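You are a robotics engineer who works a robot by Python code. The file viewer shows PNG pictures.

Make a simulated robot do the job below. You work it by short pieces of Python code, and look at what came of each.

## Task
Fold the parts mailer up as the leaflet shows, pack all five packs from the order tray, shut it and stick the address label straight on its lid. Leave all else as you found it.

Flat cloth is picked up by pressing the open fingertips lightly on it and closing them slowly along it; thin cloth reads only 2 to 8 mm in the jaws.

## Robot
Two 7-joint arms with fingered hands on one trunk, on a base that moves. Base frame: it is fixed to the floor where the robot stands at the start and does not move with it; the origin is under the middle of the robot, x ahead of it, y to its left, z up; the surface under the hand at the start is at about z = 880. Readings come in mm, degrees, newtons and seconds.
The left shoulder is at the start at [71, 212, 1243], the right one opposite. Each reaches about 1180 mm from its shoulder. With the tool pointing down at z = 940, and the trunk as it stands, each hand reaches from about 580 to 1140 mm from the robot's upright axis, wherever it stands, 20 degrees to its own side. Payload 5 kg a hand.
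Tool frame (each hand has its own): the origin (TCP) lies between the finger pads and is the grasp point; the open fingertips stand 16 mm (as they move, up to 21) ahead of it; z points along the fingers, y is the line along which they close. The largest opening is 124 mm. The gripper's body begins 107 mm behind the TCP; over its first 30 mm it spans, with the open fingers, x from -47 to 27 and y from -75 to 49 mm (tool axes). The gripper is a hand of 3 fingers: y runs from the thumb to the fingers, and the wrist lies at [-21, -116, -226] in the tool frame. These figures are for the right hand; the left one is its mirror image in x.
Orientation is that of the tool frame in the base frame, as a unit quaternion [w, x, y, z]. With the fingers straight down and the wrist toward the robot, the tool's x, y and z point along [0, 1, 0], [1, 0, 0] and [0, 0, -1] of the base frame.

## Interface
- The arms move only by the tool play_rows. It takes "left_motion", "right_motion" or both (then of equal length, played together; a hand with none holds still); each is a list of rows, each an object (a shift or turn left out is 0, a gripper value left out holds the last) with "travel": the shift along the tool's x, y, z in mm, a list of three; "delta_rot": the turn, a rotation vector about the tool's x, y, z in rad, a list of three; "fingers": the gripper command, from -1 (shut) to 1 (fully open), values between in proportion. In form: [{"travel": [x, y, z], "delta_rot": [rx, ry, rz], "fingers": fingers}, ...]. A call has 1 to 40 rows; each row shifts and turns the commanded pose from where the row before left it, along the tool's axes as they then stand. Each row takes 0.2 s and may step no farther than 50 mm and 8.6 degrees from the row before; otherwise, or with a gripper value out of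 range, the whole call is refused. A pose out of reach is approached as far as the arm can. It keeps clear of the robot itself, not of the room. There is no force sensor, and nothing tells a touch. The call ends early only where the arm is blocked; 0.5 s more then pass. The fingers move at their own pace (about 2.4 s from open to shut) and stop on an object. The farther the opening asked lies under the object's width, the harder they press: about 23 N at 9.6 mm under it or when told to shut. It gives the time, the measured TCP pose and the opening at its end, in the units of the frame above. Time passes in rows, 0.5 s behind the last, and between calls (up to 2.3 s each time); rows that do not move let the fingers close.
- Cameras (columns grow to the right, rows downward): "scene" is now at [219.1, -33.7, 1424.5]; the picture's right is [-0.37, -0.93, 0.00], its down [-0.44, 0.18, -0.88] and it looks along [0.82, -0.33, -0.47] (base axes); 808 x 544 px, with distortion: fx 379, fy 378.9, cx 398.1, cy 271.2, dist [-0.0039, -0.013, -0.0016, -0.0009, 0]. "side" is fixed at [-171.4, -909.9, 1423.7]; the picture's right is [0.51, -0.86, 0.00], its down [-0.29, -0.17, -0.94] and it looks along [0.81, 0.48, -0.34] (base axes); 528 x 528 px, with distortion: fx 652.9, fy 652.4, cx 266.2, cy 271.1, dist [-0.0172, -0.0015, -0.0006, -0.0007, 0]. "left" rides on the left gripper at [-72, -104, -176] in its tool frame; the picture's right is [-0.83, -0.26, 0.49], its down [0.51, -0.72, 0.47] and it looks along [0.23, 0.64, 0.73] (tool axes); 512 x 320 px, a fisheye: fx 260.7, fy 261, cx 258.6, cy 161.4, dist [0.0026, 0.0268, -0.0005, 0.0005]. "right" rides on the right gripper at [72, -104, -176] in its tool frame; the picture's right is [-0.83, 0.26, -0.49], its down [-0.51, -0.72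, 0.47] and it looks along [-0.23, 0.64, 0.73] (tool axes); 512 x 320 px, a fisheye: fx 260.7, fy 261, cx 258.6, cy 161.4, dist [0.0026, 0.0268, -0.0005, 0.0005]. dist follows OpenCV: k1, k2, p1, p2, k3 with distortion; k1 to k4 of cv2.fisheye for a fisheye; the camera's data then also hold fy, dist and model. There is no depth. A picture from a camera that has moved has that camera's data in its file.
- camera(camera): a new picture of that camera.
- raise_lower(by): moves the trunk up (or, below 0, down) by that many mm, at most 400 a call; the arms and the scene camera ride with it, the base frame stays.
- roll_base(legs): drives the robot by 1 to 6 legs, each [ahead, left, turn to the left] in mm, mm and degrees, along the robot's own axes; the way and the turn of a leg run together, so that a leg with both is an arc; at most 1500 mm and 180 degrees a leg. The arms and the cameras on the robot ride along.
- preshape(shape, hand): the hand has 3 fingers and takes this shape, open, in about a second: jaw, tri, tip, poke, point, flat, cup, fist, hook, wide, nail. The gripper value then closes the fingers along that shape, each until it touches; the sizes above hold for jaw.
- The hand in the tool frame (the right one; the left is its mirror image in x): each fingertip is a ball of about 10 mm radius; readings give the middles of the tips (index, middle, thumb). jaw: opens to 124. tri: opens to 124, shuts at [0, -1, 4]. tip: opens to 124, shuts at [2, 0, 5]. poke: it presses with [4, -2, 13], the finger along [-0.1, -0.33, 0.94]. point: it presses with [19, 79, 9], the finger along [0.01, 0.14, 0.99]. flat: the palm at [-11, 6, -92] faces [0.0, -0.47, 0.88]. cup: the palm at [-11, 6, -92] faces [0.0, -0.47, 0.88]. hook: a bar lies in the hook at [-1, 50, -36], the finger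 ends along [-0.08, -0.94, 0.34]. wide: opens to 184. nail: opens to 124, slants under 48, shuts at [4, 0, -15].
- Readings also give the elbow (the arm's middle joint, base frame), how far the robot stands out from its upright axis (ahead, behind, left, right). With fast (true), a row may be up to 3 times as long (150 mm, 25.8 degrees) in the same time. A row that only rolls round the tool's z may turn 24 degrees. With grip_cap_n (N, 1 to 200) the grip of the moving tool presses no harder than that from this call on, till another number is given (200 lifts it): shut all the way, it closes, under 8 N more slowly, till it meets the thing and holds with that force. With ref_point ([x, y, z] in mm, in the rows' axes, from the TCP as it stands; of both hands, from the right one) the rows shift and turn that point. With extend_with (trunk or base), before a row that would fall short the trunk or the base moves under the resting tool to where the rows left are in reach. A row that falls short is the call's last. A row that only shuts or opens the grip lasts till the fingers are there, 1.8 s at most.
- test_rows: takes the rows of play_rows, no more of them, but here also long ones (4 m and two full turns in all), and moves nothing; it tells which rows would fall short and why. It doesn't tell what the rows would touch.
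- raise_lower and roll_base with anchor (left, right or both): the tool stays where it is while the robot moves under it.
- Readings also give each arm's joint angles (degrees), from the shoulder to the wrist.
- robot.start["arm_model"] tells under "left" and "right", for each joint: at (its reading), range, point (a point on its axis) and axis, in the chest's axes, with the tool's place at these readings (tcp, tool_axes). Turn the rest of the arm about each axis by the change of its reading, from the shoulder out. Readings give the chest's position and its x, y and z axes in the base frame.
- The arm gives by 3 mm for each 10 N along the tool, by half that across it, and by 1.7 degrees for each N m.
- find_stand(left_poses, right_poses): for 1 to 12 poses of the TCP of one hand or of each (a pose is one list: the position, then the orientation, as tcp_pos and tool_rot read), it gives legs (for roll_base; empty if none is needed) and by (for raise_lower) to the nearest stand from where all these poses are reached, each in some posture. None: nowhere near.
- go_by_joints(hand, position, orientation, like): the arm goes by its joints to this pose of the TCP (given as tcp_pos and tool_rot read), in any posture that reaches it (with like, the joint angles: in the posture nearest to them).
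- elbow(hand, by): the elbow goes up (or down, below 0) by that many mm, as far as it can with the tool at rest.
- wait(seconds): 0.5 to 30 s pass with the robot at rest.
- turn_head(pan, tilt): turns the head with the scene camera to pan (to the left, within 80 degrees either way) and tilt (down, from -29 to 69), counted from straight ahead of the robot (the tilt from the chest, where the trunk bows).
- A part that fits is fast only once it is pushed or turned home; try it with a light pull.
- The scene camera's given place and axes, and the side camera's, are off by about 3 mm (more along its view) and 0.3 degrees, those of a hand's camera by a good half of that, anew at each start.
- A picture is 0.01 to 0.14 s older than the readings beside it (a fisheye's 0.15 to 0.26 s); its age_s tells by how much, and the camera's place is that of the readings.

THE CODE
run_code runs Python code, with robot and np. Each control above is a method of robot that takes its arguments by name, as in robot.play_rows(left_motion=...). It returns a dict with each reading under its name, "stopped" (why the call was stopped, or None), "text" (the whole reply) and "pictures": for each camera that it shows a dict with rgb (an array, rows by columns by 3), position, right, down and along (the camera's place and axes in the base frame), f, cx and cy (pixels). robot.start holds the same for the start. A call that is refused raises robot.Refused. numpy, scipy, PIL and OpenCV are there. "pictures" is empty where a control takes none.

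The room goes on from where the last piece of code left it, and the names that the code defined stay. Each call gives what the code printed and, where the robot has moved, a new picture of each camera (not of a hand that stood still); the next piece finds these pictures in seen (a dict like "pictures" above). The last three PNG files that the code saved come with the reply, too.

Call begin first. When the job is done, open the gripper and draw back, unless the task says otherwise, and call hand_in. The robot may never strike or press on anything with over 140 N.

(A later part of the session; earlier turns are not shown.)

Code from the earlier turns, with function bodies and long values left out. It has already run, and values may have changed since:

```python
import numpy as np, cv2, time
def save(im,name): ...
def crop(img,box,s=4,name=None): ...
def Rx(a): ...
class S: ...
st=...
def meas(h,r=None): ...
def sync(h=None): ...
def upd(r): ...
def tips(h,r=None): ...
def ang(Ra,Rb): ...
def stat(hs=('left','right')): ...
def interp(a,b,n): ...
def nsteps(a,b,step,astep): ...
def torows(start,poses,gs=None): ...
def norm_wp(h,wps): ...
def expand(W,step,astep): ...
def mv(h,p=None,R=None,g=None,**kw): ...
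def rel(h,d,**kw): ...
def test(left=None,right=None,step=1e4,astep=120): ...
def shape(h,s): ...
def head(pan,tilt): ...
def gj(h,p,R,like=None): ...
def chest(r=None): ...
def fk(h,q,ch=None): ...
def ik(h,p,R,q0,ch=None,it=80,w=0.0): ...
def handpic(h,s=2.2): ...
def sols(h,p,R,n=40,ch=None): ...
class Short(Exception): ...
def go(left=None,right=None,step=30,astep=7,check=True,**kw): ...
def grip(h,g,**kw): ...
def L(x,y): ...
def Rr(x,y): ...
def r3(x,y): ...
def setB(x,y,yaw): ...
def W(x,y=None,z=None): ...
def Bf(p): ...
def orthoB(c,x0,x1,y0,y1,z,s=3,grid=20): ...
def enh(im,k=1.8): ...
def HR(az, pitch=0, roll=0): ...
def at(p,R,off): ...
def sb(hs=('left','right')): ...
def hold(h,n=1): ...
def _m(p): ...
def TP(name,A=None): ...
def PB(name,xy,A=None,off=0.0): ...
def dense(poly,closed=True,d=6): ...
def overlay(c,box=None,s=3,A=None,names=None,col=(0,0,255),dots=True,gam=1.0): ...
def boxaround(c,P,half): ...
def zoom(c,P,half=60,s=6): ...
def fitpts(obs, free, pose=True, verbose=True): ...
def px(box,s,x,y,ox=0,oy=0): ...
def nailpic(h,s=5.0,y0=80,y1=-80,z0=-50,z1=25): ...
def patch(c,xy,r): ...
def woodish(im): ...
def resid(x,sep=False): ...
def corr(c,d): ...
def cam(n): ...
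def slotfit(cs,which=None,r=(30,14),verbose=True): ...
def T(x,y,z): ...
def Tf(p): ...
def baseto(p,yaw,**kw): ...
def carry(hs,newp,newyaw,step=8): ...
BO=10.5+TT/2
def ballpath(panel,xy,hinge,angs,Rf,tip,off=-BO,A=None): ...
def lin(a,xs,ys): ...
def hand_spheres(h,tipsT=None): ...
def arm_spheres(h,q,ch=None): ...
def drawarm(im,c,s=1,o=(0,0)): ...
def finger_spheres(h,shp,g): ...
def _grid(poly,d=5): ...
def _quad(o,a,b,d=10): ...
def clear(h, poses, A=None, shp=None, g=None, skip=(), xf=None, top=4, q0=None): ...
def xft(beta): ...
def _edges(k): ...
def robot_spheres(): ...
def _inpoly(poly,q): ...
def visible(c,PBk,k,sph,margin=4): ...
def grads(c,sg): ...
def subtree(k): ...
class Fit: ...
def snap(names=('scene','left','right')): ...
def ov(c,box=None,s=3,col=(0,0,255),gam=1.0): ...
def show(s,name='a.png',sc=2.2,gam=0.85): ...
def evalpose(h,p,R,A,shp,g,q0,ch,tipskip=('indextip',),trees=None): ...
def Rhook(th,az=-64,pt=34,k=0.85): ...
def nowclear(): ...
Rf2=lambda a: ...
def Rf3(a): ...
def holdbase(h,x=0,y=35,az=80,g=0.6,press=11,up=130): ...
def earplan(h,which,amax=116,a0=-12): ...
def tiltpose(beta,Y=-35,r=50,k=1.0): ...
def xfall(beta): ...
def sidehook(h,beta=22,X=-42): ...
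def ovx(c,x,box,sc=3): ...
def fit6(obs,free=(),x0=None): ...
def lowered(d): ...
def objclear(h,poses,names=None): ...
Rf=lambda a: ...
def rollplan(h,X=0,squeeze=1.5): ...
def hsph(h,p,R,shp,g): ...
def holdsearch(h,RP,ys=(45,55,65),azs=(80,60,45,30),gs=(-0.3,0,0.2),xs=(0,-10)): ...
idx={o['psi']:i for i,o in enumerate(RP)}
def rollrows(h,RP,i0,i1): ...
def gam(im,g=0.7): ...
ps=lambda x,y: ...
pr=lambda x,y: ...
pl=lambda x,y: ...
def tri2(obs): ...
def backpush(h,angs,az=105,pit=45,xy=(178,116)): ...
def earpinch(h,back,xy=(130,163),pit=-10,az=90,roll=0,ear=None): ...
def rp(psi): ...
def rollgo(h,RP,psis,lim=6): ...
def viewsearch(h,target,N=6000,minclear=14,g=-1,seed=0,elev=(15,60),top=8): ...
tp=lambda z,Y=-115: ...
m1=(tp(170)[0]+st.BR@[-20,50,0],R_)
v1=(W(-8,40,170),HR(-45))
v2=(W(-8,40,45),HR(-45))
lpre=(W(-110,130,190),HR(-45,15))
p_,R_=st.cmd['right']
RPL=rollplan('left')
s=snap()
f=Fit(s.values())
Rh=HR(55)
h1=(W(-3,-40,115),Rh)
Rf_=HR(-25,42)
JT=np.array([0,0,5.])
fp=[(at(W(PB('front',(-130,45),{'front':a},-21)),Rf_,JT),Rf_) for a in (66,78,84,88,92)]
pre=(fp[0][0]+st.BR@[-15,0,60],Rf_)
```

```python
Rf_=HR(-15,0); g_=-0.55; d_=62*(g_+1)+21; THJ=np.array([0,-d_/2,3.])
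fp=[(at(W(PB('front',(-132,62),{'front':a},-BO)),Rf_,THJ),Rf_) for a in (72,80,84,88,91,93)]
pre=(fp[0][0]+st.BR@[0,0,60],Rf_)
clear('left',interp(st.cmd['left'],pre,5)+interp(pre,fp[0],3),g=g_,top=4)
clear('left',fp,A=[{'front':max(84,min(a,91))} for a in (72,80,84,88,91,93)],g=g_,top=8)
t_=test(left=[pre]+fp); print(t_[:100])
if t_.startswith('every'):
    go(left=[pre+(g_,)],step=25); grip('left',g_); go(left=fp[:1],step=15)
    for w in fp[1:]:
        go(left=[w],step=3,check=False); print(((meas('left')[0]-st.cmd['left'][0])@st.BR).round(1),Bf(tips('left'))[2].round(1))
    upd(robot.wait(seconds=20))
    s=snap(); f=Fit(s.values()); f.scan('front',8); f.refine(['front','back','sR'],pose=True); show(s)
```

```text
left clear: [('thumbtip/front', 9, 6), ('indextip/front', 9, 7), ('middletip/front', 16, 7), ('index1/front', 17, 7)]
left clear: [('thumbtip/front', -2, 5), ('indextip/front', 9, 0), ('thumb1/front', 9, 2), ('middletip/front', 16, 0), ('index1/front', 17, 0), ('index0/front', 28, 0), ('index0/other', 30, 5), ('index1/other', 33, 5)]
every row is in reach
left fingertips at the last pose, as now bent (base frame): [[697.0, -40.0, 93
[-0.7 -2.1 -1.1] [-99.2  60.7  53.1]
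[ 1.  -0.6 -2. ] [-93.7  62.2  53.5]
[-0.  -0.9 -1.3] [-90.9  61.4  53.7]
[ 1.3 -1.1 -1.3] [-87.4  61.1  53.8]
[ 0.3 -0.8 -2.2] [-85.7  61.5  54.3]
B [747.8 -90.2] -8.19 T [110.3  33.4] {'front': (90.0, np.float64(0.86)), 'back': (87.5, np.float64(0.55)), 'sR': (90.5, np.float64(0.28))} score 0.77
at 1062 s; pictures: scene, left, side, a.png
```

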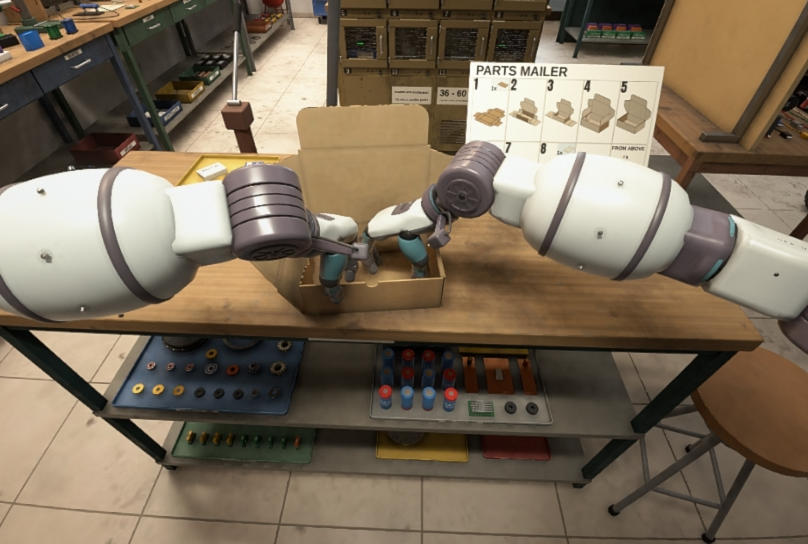

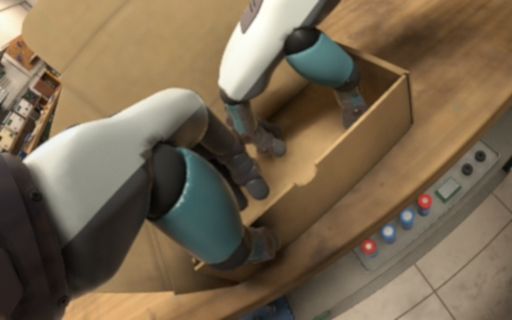

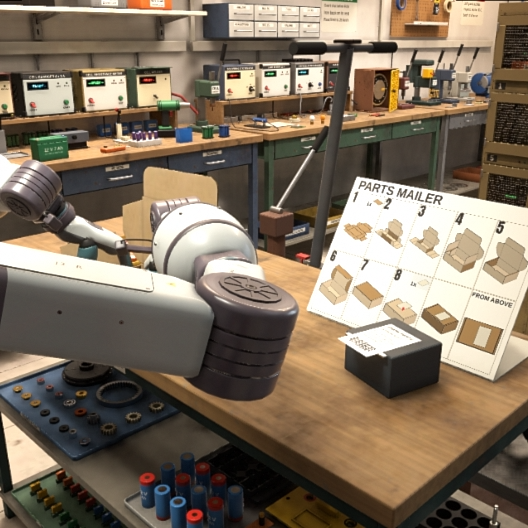

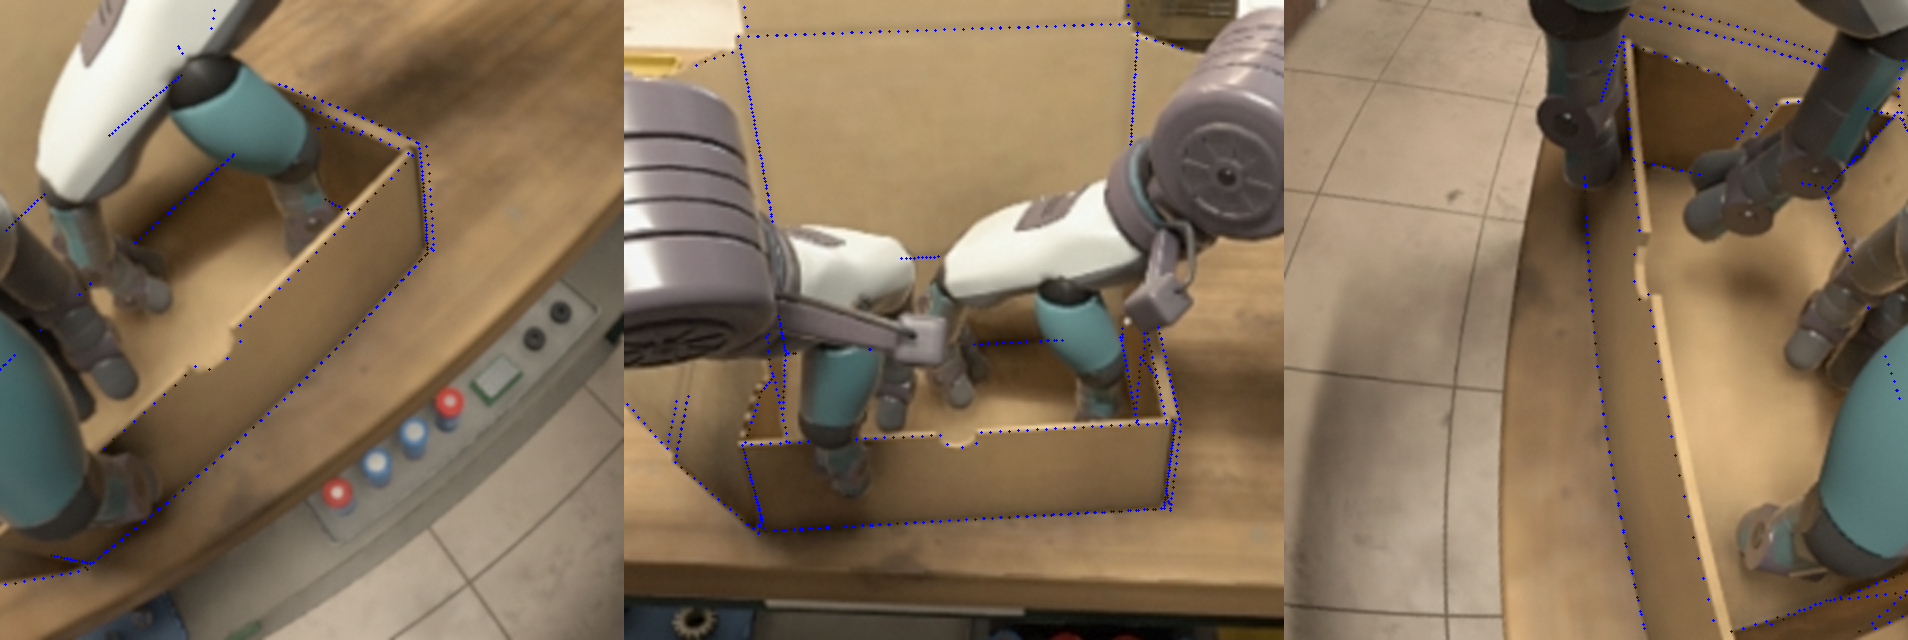

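```python
go(left=[fp[1]],step=5); go(left=[(fp[1][0]+[0,0,130],Rf_)],step=20)
RPL=rollplan('left'); o=RPL[0]; pre=(o['p']+st.BR@[0,5,0],o['R']); pre2=(pre[0]+[0,0,90],pre[1]); m1=(W(-60,170,215),HR(-60,20))
pth=interp(st.cmd['left'],m1,5)+interp(m1,pre2,5)+interp(pre2,pre,5); clear('left',pth,g=-0.1,top=4); objclear('left',pth)
go(left=[m1+(RPL[0]['g'],),pre2,pre],step=25)
s=snap(); sb(); f=Fit(s.values()); f.scan('front',8); f.refine(['front','back','sL','tL','iL','eFL','eBL'],pose=True); show(s)
```

```text
left clear: [('middle1/iL', 30, 13), ('middletip/iL', 32, 13), ('indextip/iL', 33, 12), ('index1/iL', 33, 13)]
left {'leaflet': (437, 'index1', 0), 'disp': (481, 'index1', 0), 'table(arm)': (115, 'wristj', 14)}
L B [ -4.3 259.5  80.9] err [-0.3 -0.3 -2.2] 0.4deg open 52.1 tipsB [[-12.5, 227.1, 101.7], [11.0, 226.5, 101.8], [-4.6, 286.1, 53.2]] j [74, 64, -53, 85, 150, -69, -89]
R B [ -0.  -37.8  17.8] err [1.  1.9 7.8] 0.4deg open 67.8 tipsB [[16.6, 1.4, 13.0], [38.8, -9.8, 12.1], [-25.3, -74.9, 13.9]] j [97, 39, -78, 104, 72, -56, 5]
B [747.8 -90.2] -8.01 T [110.3  33.4] {'front': (90.0, np.float64(0.89)), 'back': (87.0, np.float64(0.76)), 'sL': (63.0, np.float64(0.62)), 'tL': (-0.5, np.float64(0.8)), 'iL': (5.0, np.float64(0.54)), 'eFL': (96.5, np.float64(0.7)), 'eBL': (93.5, np.float64(0.93))} score 0.74
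at 1069 s; pictures: scene, left, side, a.png
```

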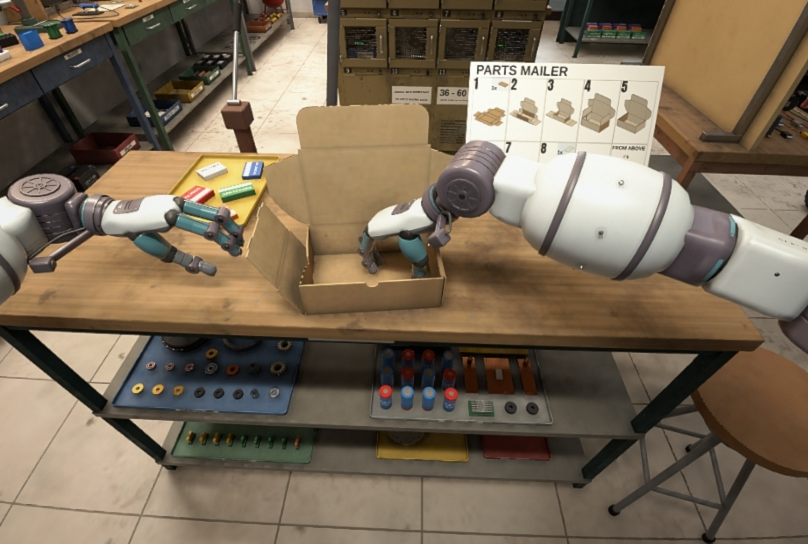

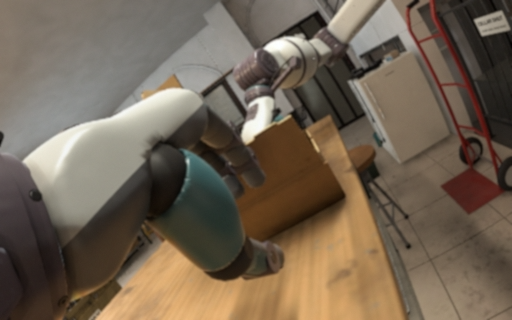

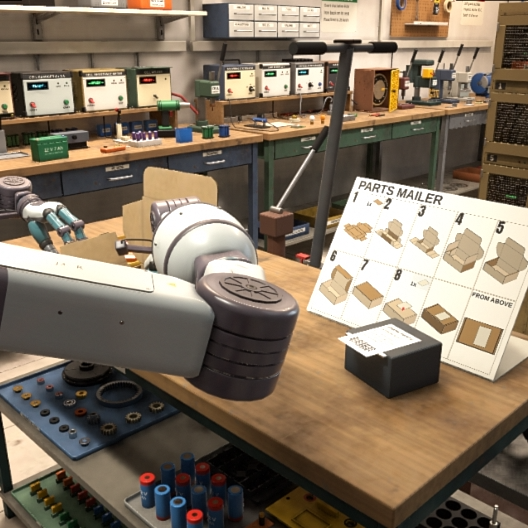

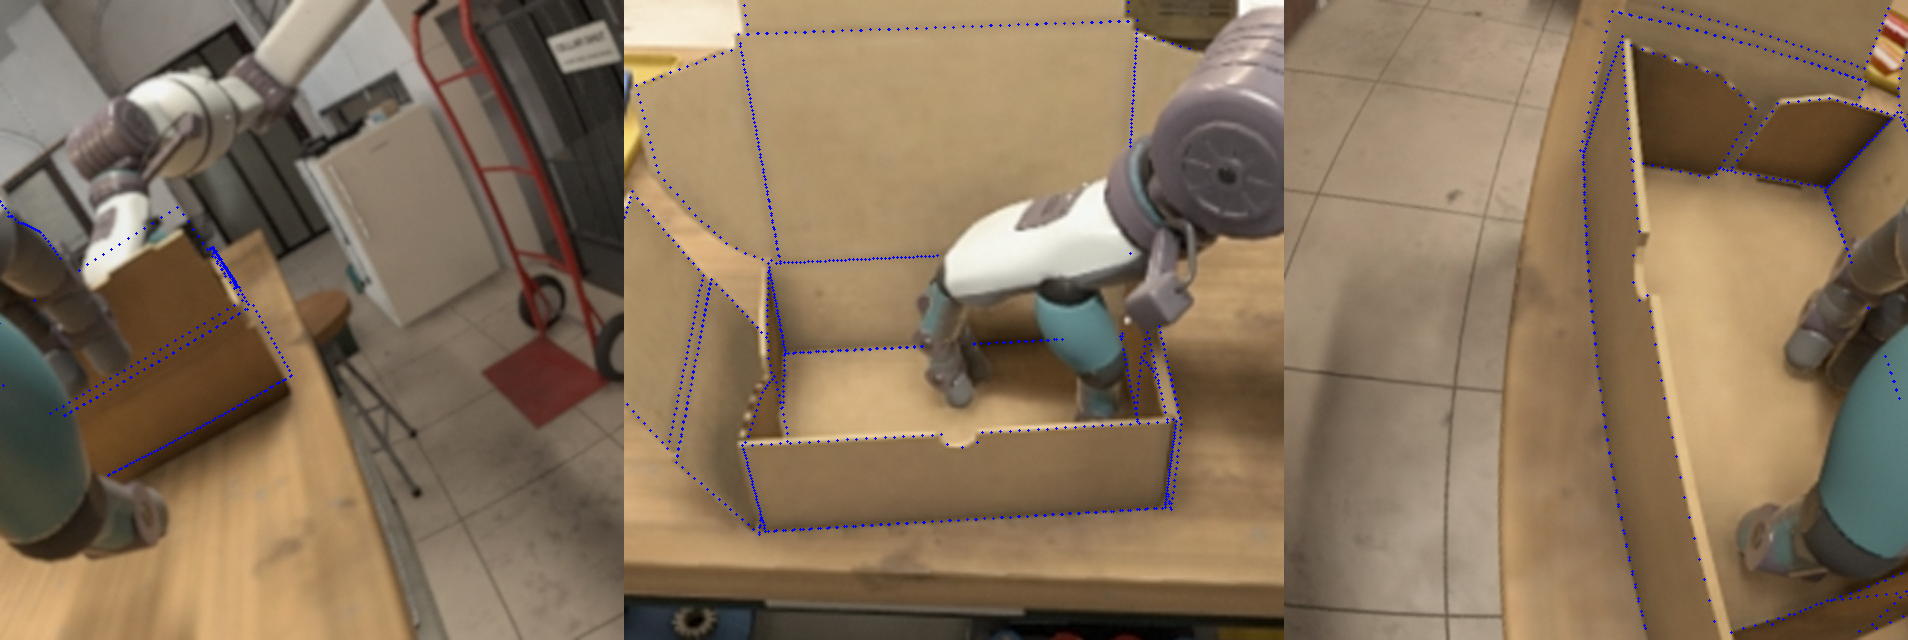

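```python
RPL=rollplan('left'); grip('left',RPL[0]['g'])
go(left=[(o['p'],o['R']) for o in RPL[:idx[72]+1]],step=8)
go(left=rollrows('left',RPL,idx[72]+1,idx[114]),step=6,astep=3)
ok=rollgo('left',RPL,range(120,181,6),lim=5)
s=snap(); sb(); st.A.update(sL=90,tL=88,iL=88); f=Fit(s.values()); f.refine(['front','back','sL','tL','iL'],pose=True); show(s)
```

```text
120 open 51.0 cmd 47.2 err [ 0.1 -0.1 -0.3] tips [[65.0, 61.0], [63.0, 62.0], [133.0, 48.0]]
126 open 50.1 cmd 47.2 err [-0.1  0.5  1.2] tips [[68.0, 60.0], [65.0, 60.0], [132.0, 47.0]]
132 open 41.6 cmd 42.0 err [0.9 1.8 1.9] tips [[76.0, 54.0], [74.0, 54.0], [132.0, 47.0]]
138 open 43.1 cmd 42.0 err [-0.2  0.6  0.6] tips [[71.0, 47.0], [68.0, 47.0], [134.0, 40.0]]
144 open 35.7 cmd 35.8 err [ 0.5  2.1 -0.5] tips [[82.0, 42.0], [82.0, 43.0], [132.0, 39.0]]
150 open 36.7 cmd 32.2 err [0.7 0.2 1.7] tips [[80.0, 40.0], [79.0, 41.0], [133.0, 38.0]]
156 open 28.0 cmd 28.1 err [-0.2  2.3  1.9] tips [[91.0, 37.0], [89.0, 37.0], [131.0, 37.0]]
162 open 28.2 cmd 23.7 err [0.9 0.4 1.1] tips [[91.0, 33.0], [89.0, 33.0], [131.0, 34.0]]
168 open 25.3 cmd 19.0 err [ 1.  -1.3  3.7] tips [[92.0, 32.0], [90.0, 32.0], [131.0, 34.0]]
174 open 22.5 cmd 13.9 err [ 0.8 -4.   6.4] tips [[91.0, 32.0], [90.0, 32.0], [130.0, 34.0]]
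STOP
L B [ -3.2 109.   36.6] err [ 0.8 -4.   6.4] 0.7deg open 22.5 tipsB [[-11.6, 91.3, 31.8], [13.5, 89.7, 32.2], [-1.9, 130.1, 34.5]] j [100, 51, -78, 100, 101, -64, -43]
R B [ -0.5 -39.5  19.2] err [0.6 0.2 9.2] 0.2deg open 68.2 tipsB [[18.4, 0.6, 13.7], [38.5, -12.3, 13.9], [-26.1, -77.1, 15.1]] j [96, 39, -78, 104, 72, -56, 5]
B [748.8 -91.2] -8.01 T [111.5  32.7] {'front': (92.5, np.float64(0.88)), 'back': (87.0, np.float64(0.16)), 'sL': (87.0, np.float64(0.64)), 'tL': (86.0, np.float64(0.67)), 'iL': (90.0, np.float64(0.49))} score 0.69
at 1086 s; pictures: scene, left, side, a.png
```

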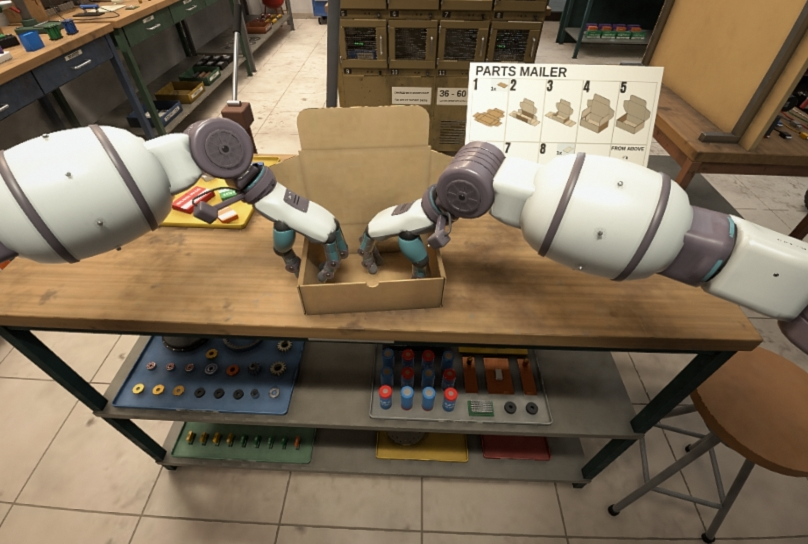

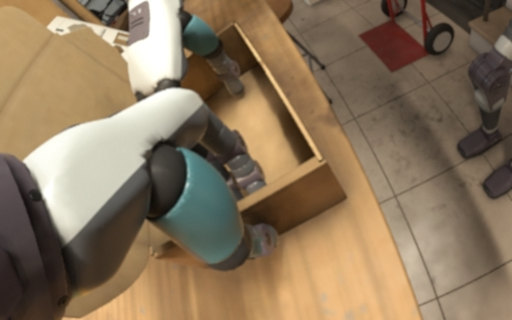

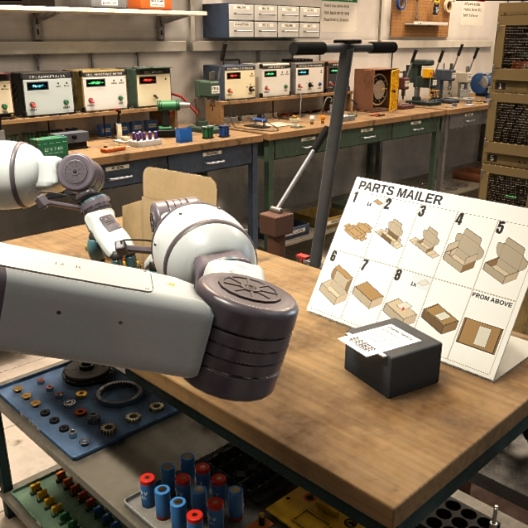

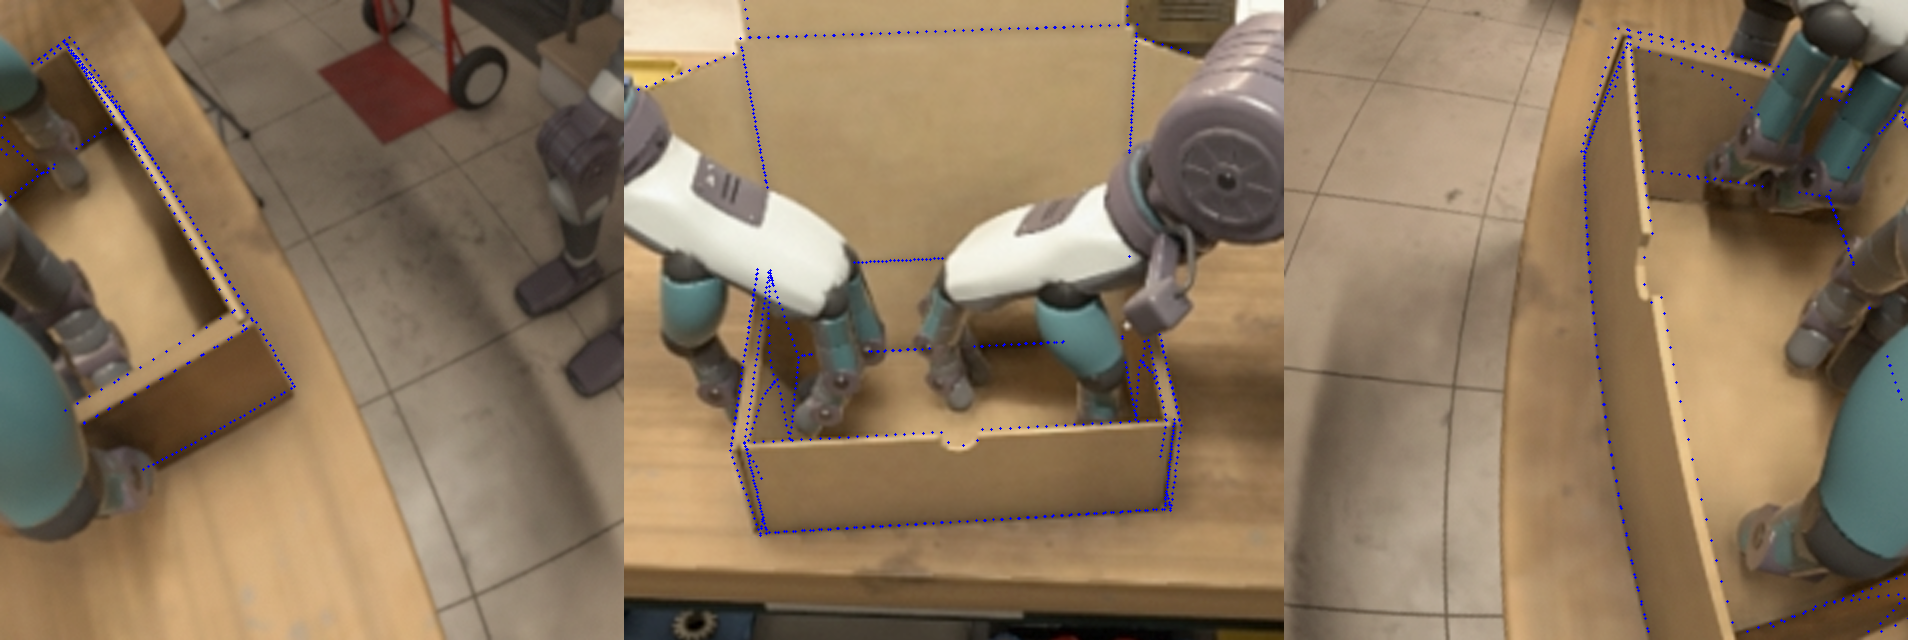

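```python
ims=[gam(crop(s['right']['rgb'],(150,10,300,130),6))]
pm,Rm=meas('left'); go(left=[(pm+[0,0,1.0],st.cmd['left'][1])],step=3,check=False); grip('left',-1); hold('left',3); sb('left')
ims.append(gam(crop(cam('right')['rgb'],(150,10,300,130),6))); save(np.hstack(ims),'b.png')
```

```text
L B [ -4.4 110.1  36.7] err [-0.   0.3 -0.9] 0.2deg open 20.8 tipsB [[-12.4, 93.6, 31.4], [11.6, 93.8, 32.8], [-4.6, 132.4, 34.9]] j [100, 50, -79, 99, 101, -65, -42]
at 1088 s; pictures: scene, side, b.png
```

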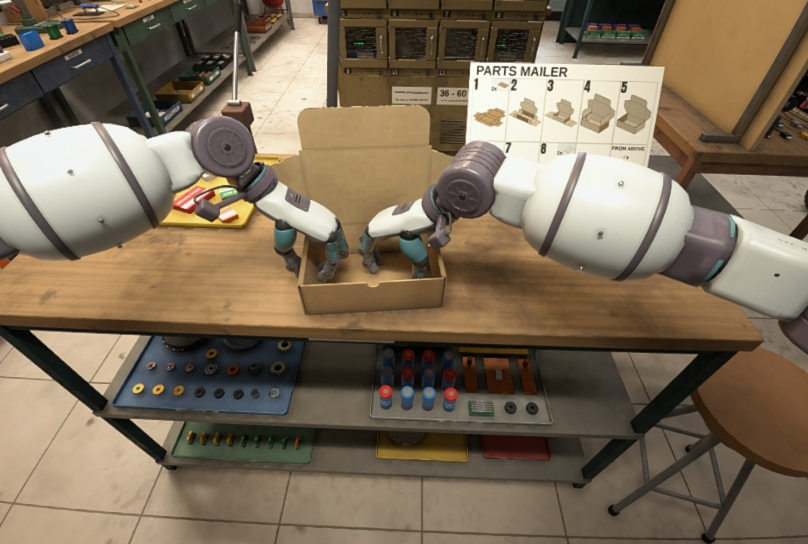

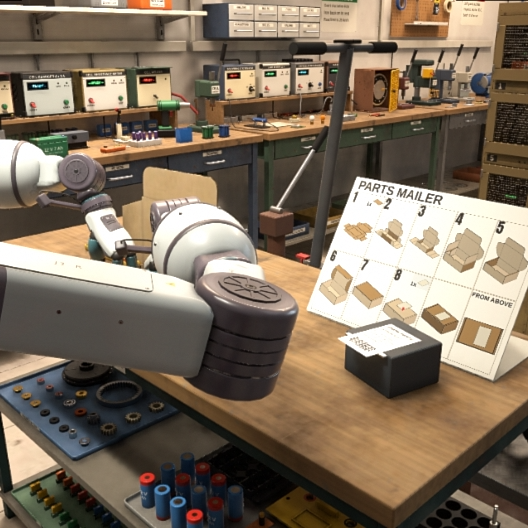

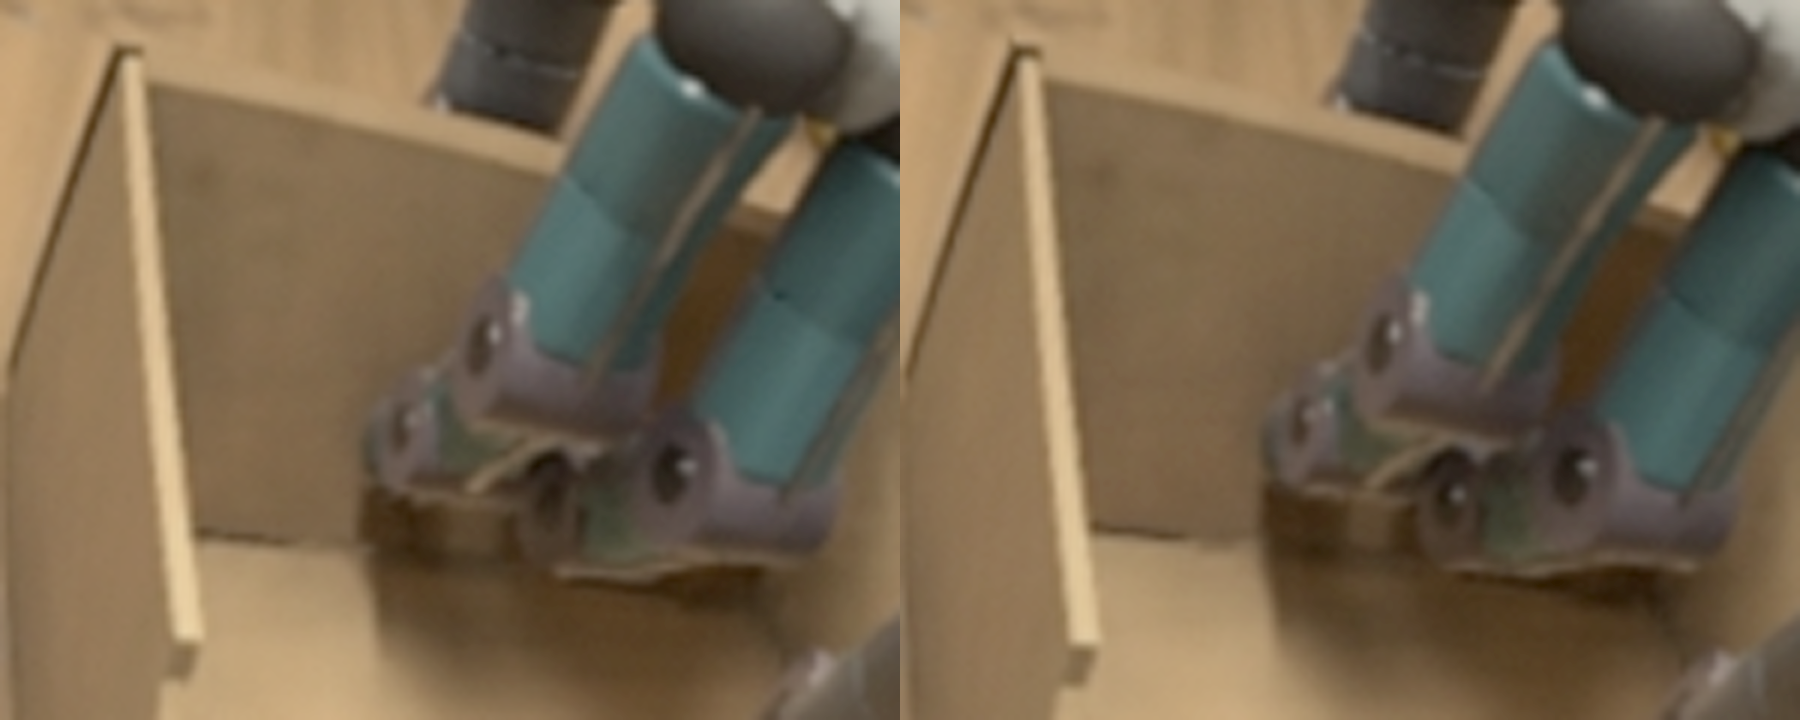

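```python
p0,R0=st.cmd['left']; th_=tips('left')[2]+(p0-meas('left')[0]); off_=R0.T@(th_-p0)
for dp in (3,6,9,12):
    R_=R0@Rx(0) ; R_=HR(-90,-4+dp); go(left=[(th_-R_@off_+[0,0,dp*0.15],R_)],step=3,astep=2,check=False); hold('left',2)
    print(dp,st.last['left_opening'],((meas('left')[0]-st.cmd['left'][0])@st.BR).round(1),Bf(tips('left'))[:,1:].round(1).tolist())
    tt=Bf(tips('left')); 
    if tt[2,1]-tt[:2,1].mean()<27: break
ims=[gam(crop(cam('right')['rgb'],(150,10,300,130),6))]; save(np.hstack(ims),'b.png'); sb()
```

```text
3 20.9 [ 0.1  1.9 -3.2] [[94.6, 32.3], [95.3, 32.9], [133.0, 33.1]]
6 18.9 [ 0.4  1.1 -2.5] [[95.7, 34.8], [95.5, 36.5], [131.2, 34.6]]
9 18.6 [ 0.7  0.9 -4.1] [[96.4, 35.7], [95.3, 36.1], [130.2, 33.4]]
12 18.4 [-0.   1.4 -5.9] [[97.1, 36.2], [97.0, 38.0], [130.7, 32.2]]
L B [ -4.4 112.2  38.2] err [-0.   1.4 -5.9] 0.5deg open 18.4 tipsB [[-13.3, 97.1, 36.2], [10.3, 97.0, 38.0], [-4.0, 130.7, 32.2]] j [94, 54, -74, 99, 110, -59, -52]
R B [  0.5 -40.1  18.3] err [ 2.7 -1.2  8.3] 0.3deg open 67.4 tipsB [[17.6, -1.5, 13.1], [38.3, -14.2, 14.9], [-25.1, -78.8, 14.5]] j [96, 39, -78, 104, 72, -55, 5]
at 1093 s; pictures: scene, left, side, b.png
```

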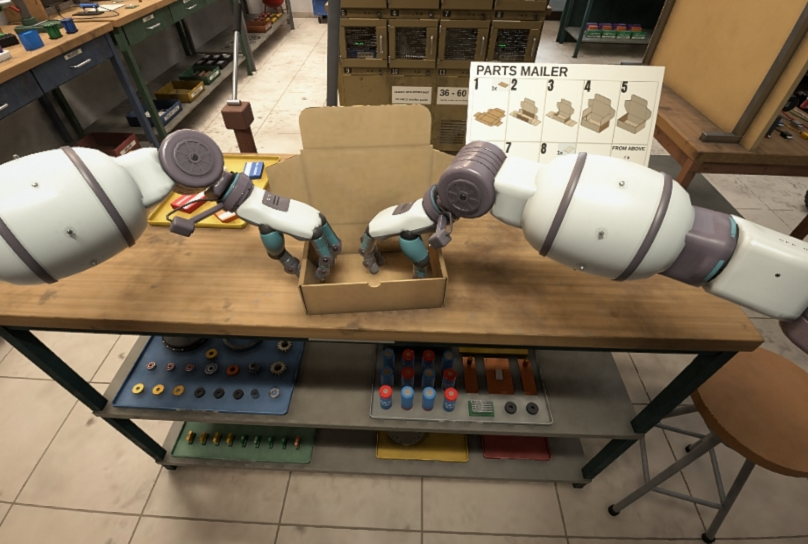

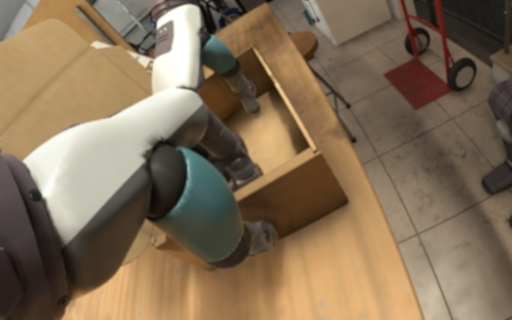

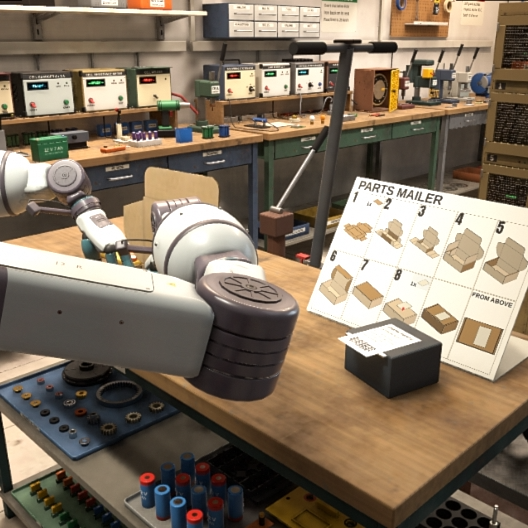

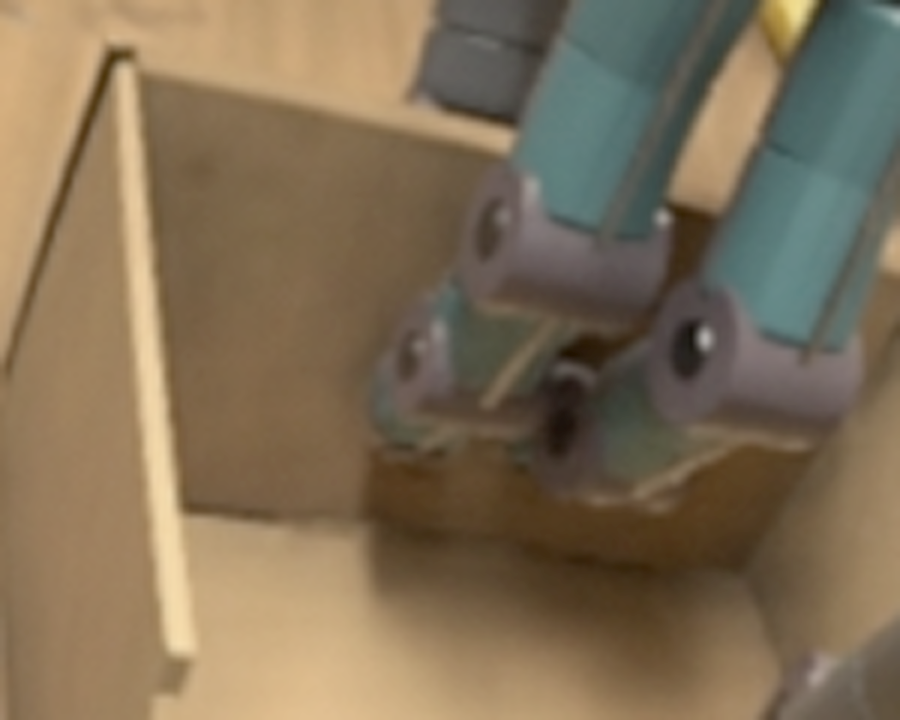

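```python
def pinchlift(h,z=20,X=-4,pits=(0,3,6,9,12),lift=0.15):
    sg=1 if h=='left' else -1; R0=HR(-sg*90,-4)
    grip(h,-0.5); go(**{h:[(W(X,sg*113,z),R0)]},step=4,astep=3,check=False); grip(h,-1); hold(h,2)
    p0,R0=st.cmd[h]; th_=tips(h)[2]+(p0-meas(h)[0]); off_=R0.T@(th_-p0)
    for dp in pits:
        R_=HR(-sg*90,-4+dp); go(**{h:[(th_-R_@off_+[0,0,dp*lift],R_)]},step=3,astep=2,check=False); hold(h,2)
        tt=Bf(tips(h)); d=abs(tt[2,1]-tt[:2,1].mean()); print(dp,round(d,1),((meas(h)[0]-st.cmd[h][0])@st.BR).round(1),tt[:,1:].round(1).tolist())
        if d<26: break
pinchlift('left')
ims=[gam(crop(cam('right')['rgb'],(150,10,300,130),6))]; save(np.hstack(ims),'b.png'); sb()
```

```text
0 34.4 [ 0.3  2.5 -2.4] [[96.5, 13.0], [95.9, 12.6], [130.6, 15.8]]
3 32.9 [ 0.1  2.2 -1.9] [[97.2, 16.1], [96.6, 16.0], [129.8, 17.9]]
6 27.0 [ 2.8  4.6 -5. ] [[102.8, 14.8], [100.6, 14.8], [128.7, 14.9]]
9 24.6 [ 0.4  4.5 -4.8] [[104.0, 17.4], [102.5, 17.2], [127.9, 16.5]]
L B [ -3.6 117.9  18.9] err [ 0.4  4.5 -4.8] 0.5deg open 13.1 tipsB [[-12.3, 104.0, 17.4], [11.0, 102.5, 17.2], [-3.1, 127.9, 16.5]] j [94, 53, -75, 98, 108, -60, -52]
R B [  0.3 -40.5  18.3] err [ 2.6 -1.6  8.3] 0.2deg open 67.3 tipsB [[17.5, -2.8, 14.2], [38.1, -14.5, 13.5], [-26.7, -80.0, 14.0]] j [96, 39, -78, 104, 72, -55, 4]
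at 1104 s; pictures: scene, left, side, b.png
```

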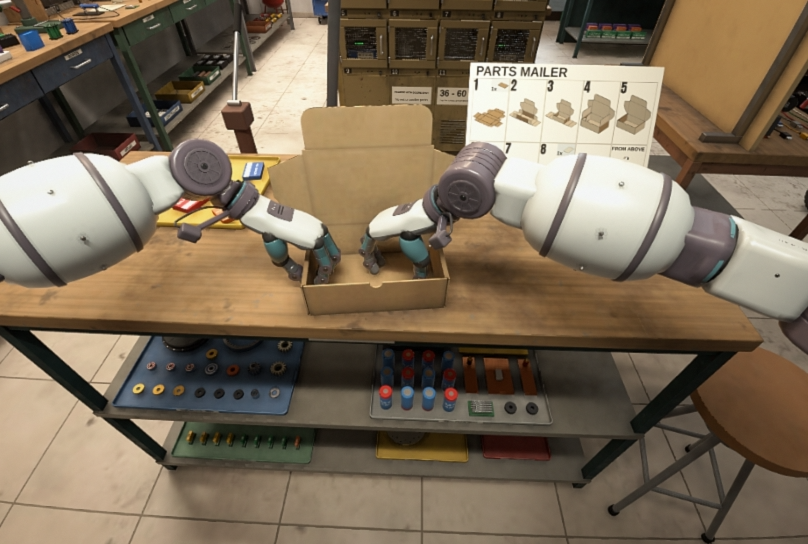

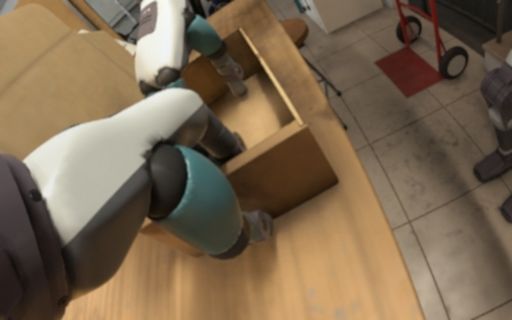

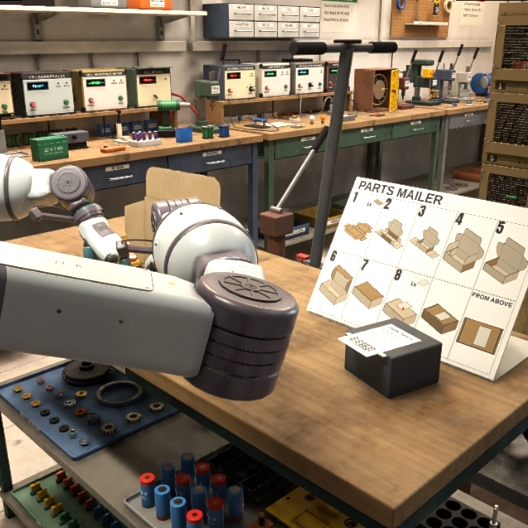

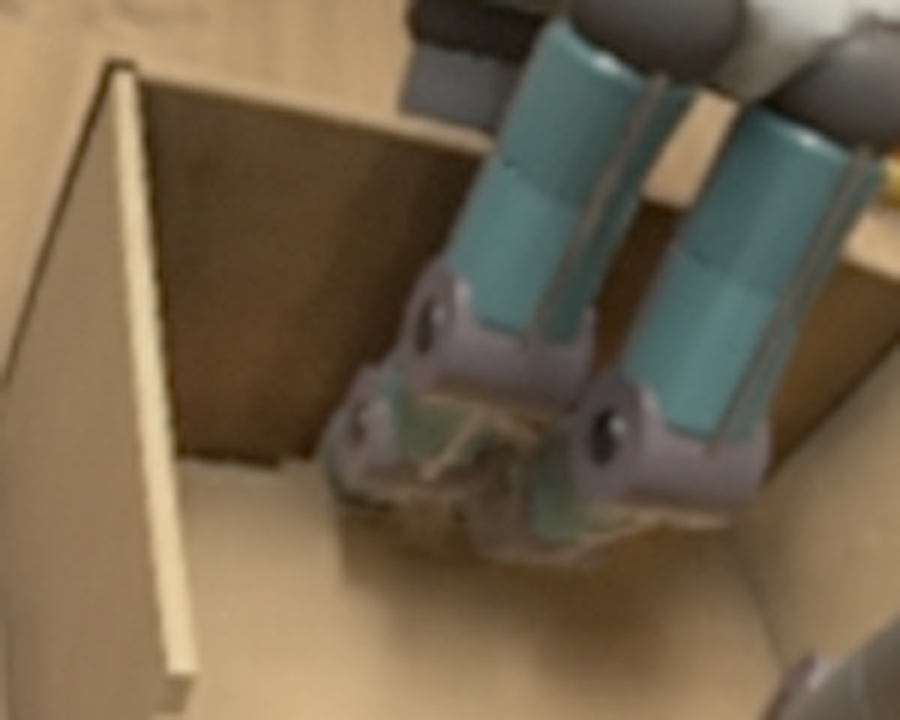

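```python
pm,Rm=meas('left'); go(left=[(pm,st.cmd['left'][1])],step=3,check=False)
go(left=[(pm+[0,0,-3],HR(-90,-5))],step=2,astep=2,check=False); upd(robot.wait(seconds=8)); sb('left')
ims=[gam(crop(cam('right')['rgb'],(150,10,300,130),6))]
grip('left',-0.76); go(left=[(pm+[0,0,3],HR(-90,0))],step=2,astep=2,check=False); hold('left',2); sb('left')
grip('left',-0.2); hold('left',2); sb('left'); s=snap()
ims.append(gam(crop(s['right']['rgb'],(150,10,300,130),6))); save(np.hstack(ims),'b.png')
f=Fit(s.values()); f.refine(['front','back','sL','tL','iL'],pose=True); show(s)
```

```text
L B [ -2.8 116.5  18.7] err [ 0.8 -1.4  2.8] 0.3deg open 13.9 tipsB [[-11.9, 102.7, 14.9], [12.0, 101.7, 15.1], [-2.5, 127.4, 17.4]] j [100, 51, -80, 99, 101, -64, -44]
L B [ -3.2 117.7  21. ] err [ 0.4 -0.2 -0.9] 0.5deg open 13.4 tipsB [[-11.8, 100.8, 16.0], [11.3, 100.4, 16.6], [-2.8, 135.0, 17.3]] j [97, 52, -78, 99, 104, -62, -47]
L B [ -3.3 117.9  20.9] err [ 0.3 -0.1 -1. ] 0.5deg open 46.4 tipsB [[-12.0, 83.7, 15.8], [11.5, 83.5, 16.4], [-3.4, 152.9, 16.9]] j [97, 52, -78, 99, 104, -62, -47]
B [748.8 -94.2] -8.01 T [112.2  29.8] {'front': (90.0, np.float64(0.87)), 'back': (86.0, np.float64(0.43)), 'sL': (88.5, np.float64(0.68)), 'tL': (88.5, np.float64(0.66)), 'iL': (92.0, np.float64(0.74))} score 0.72
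at 1118 s; pictures: scene, left, side, b.png, a.png
```

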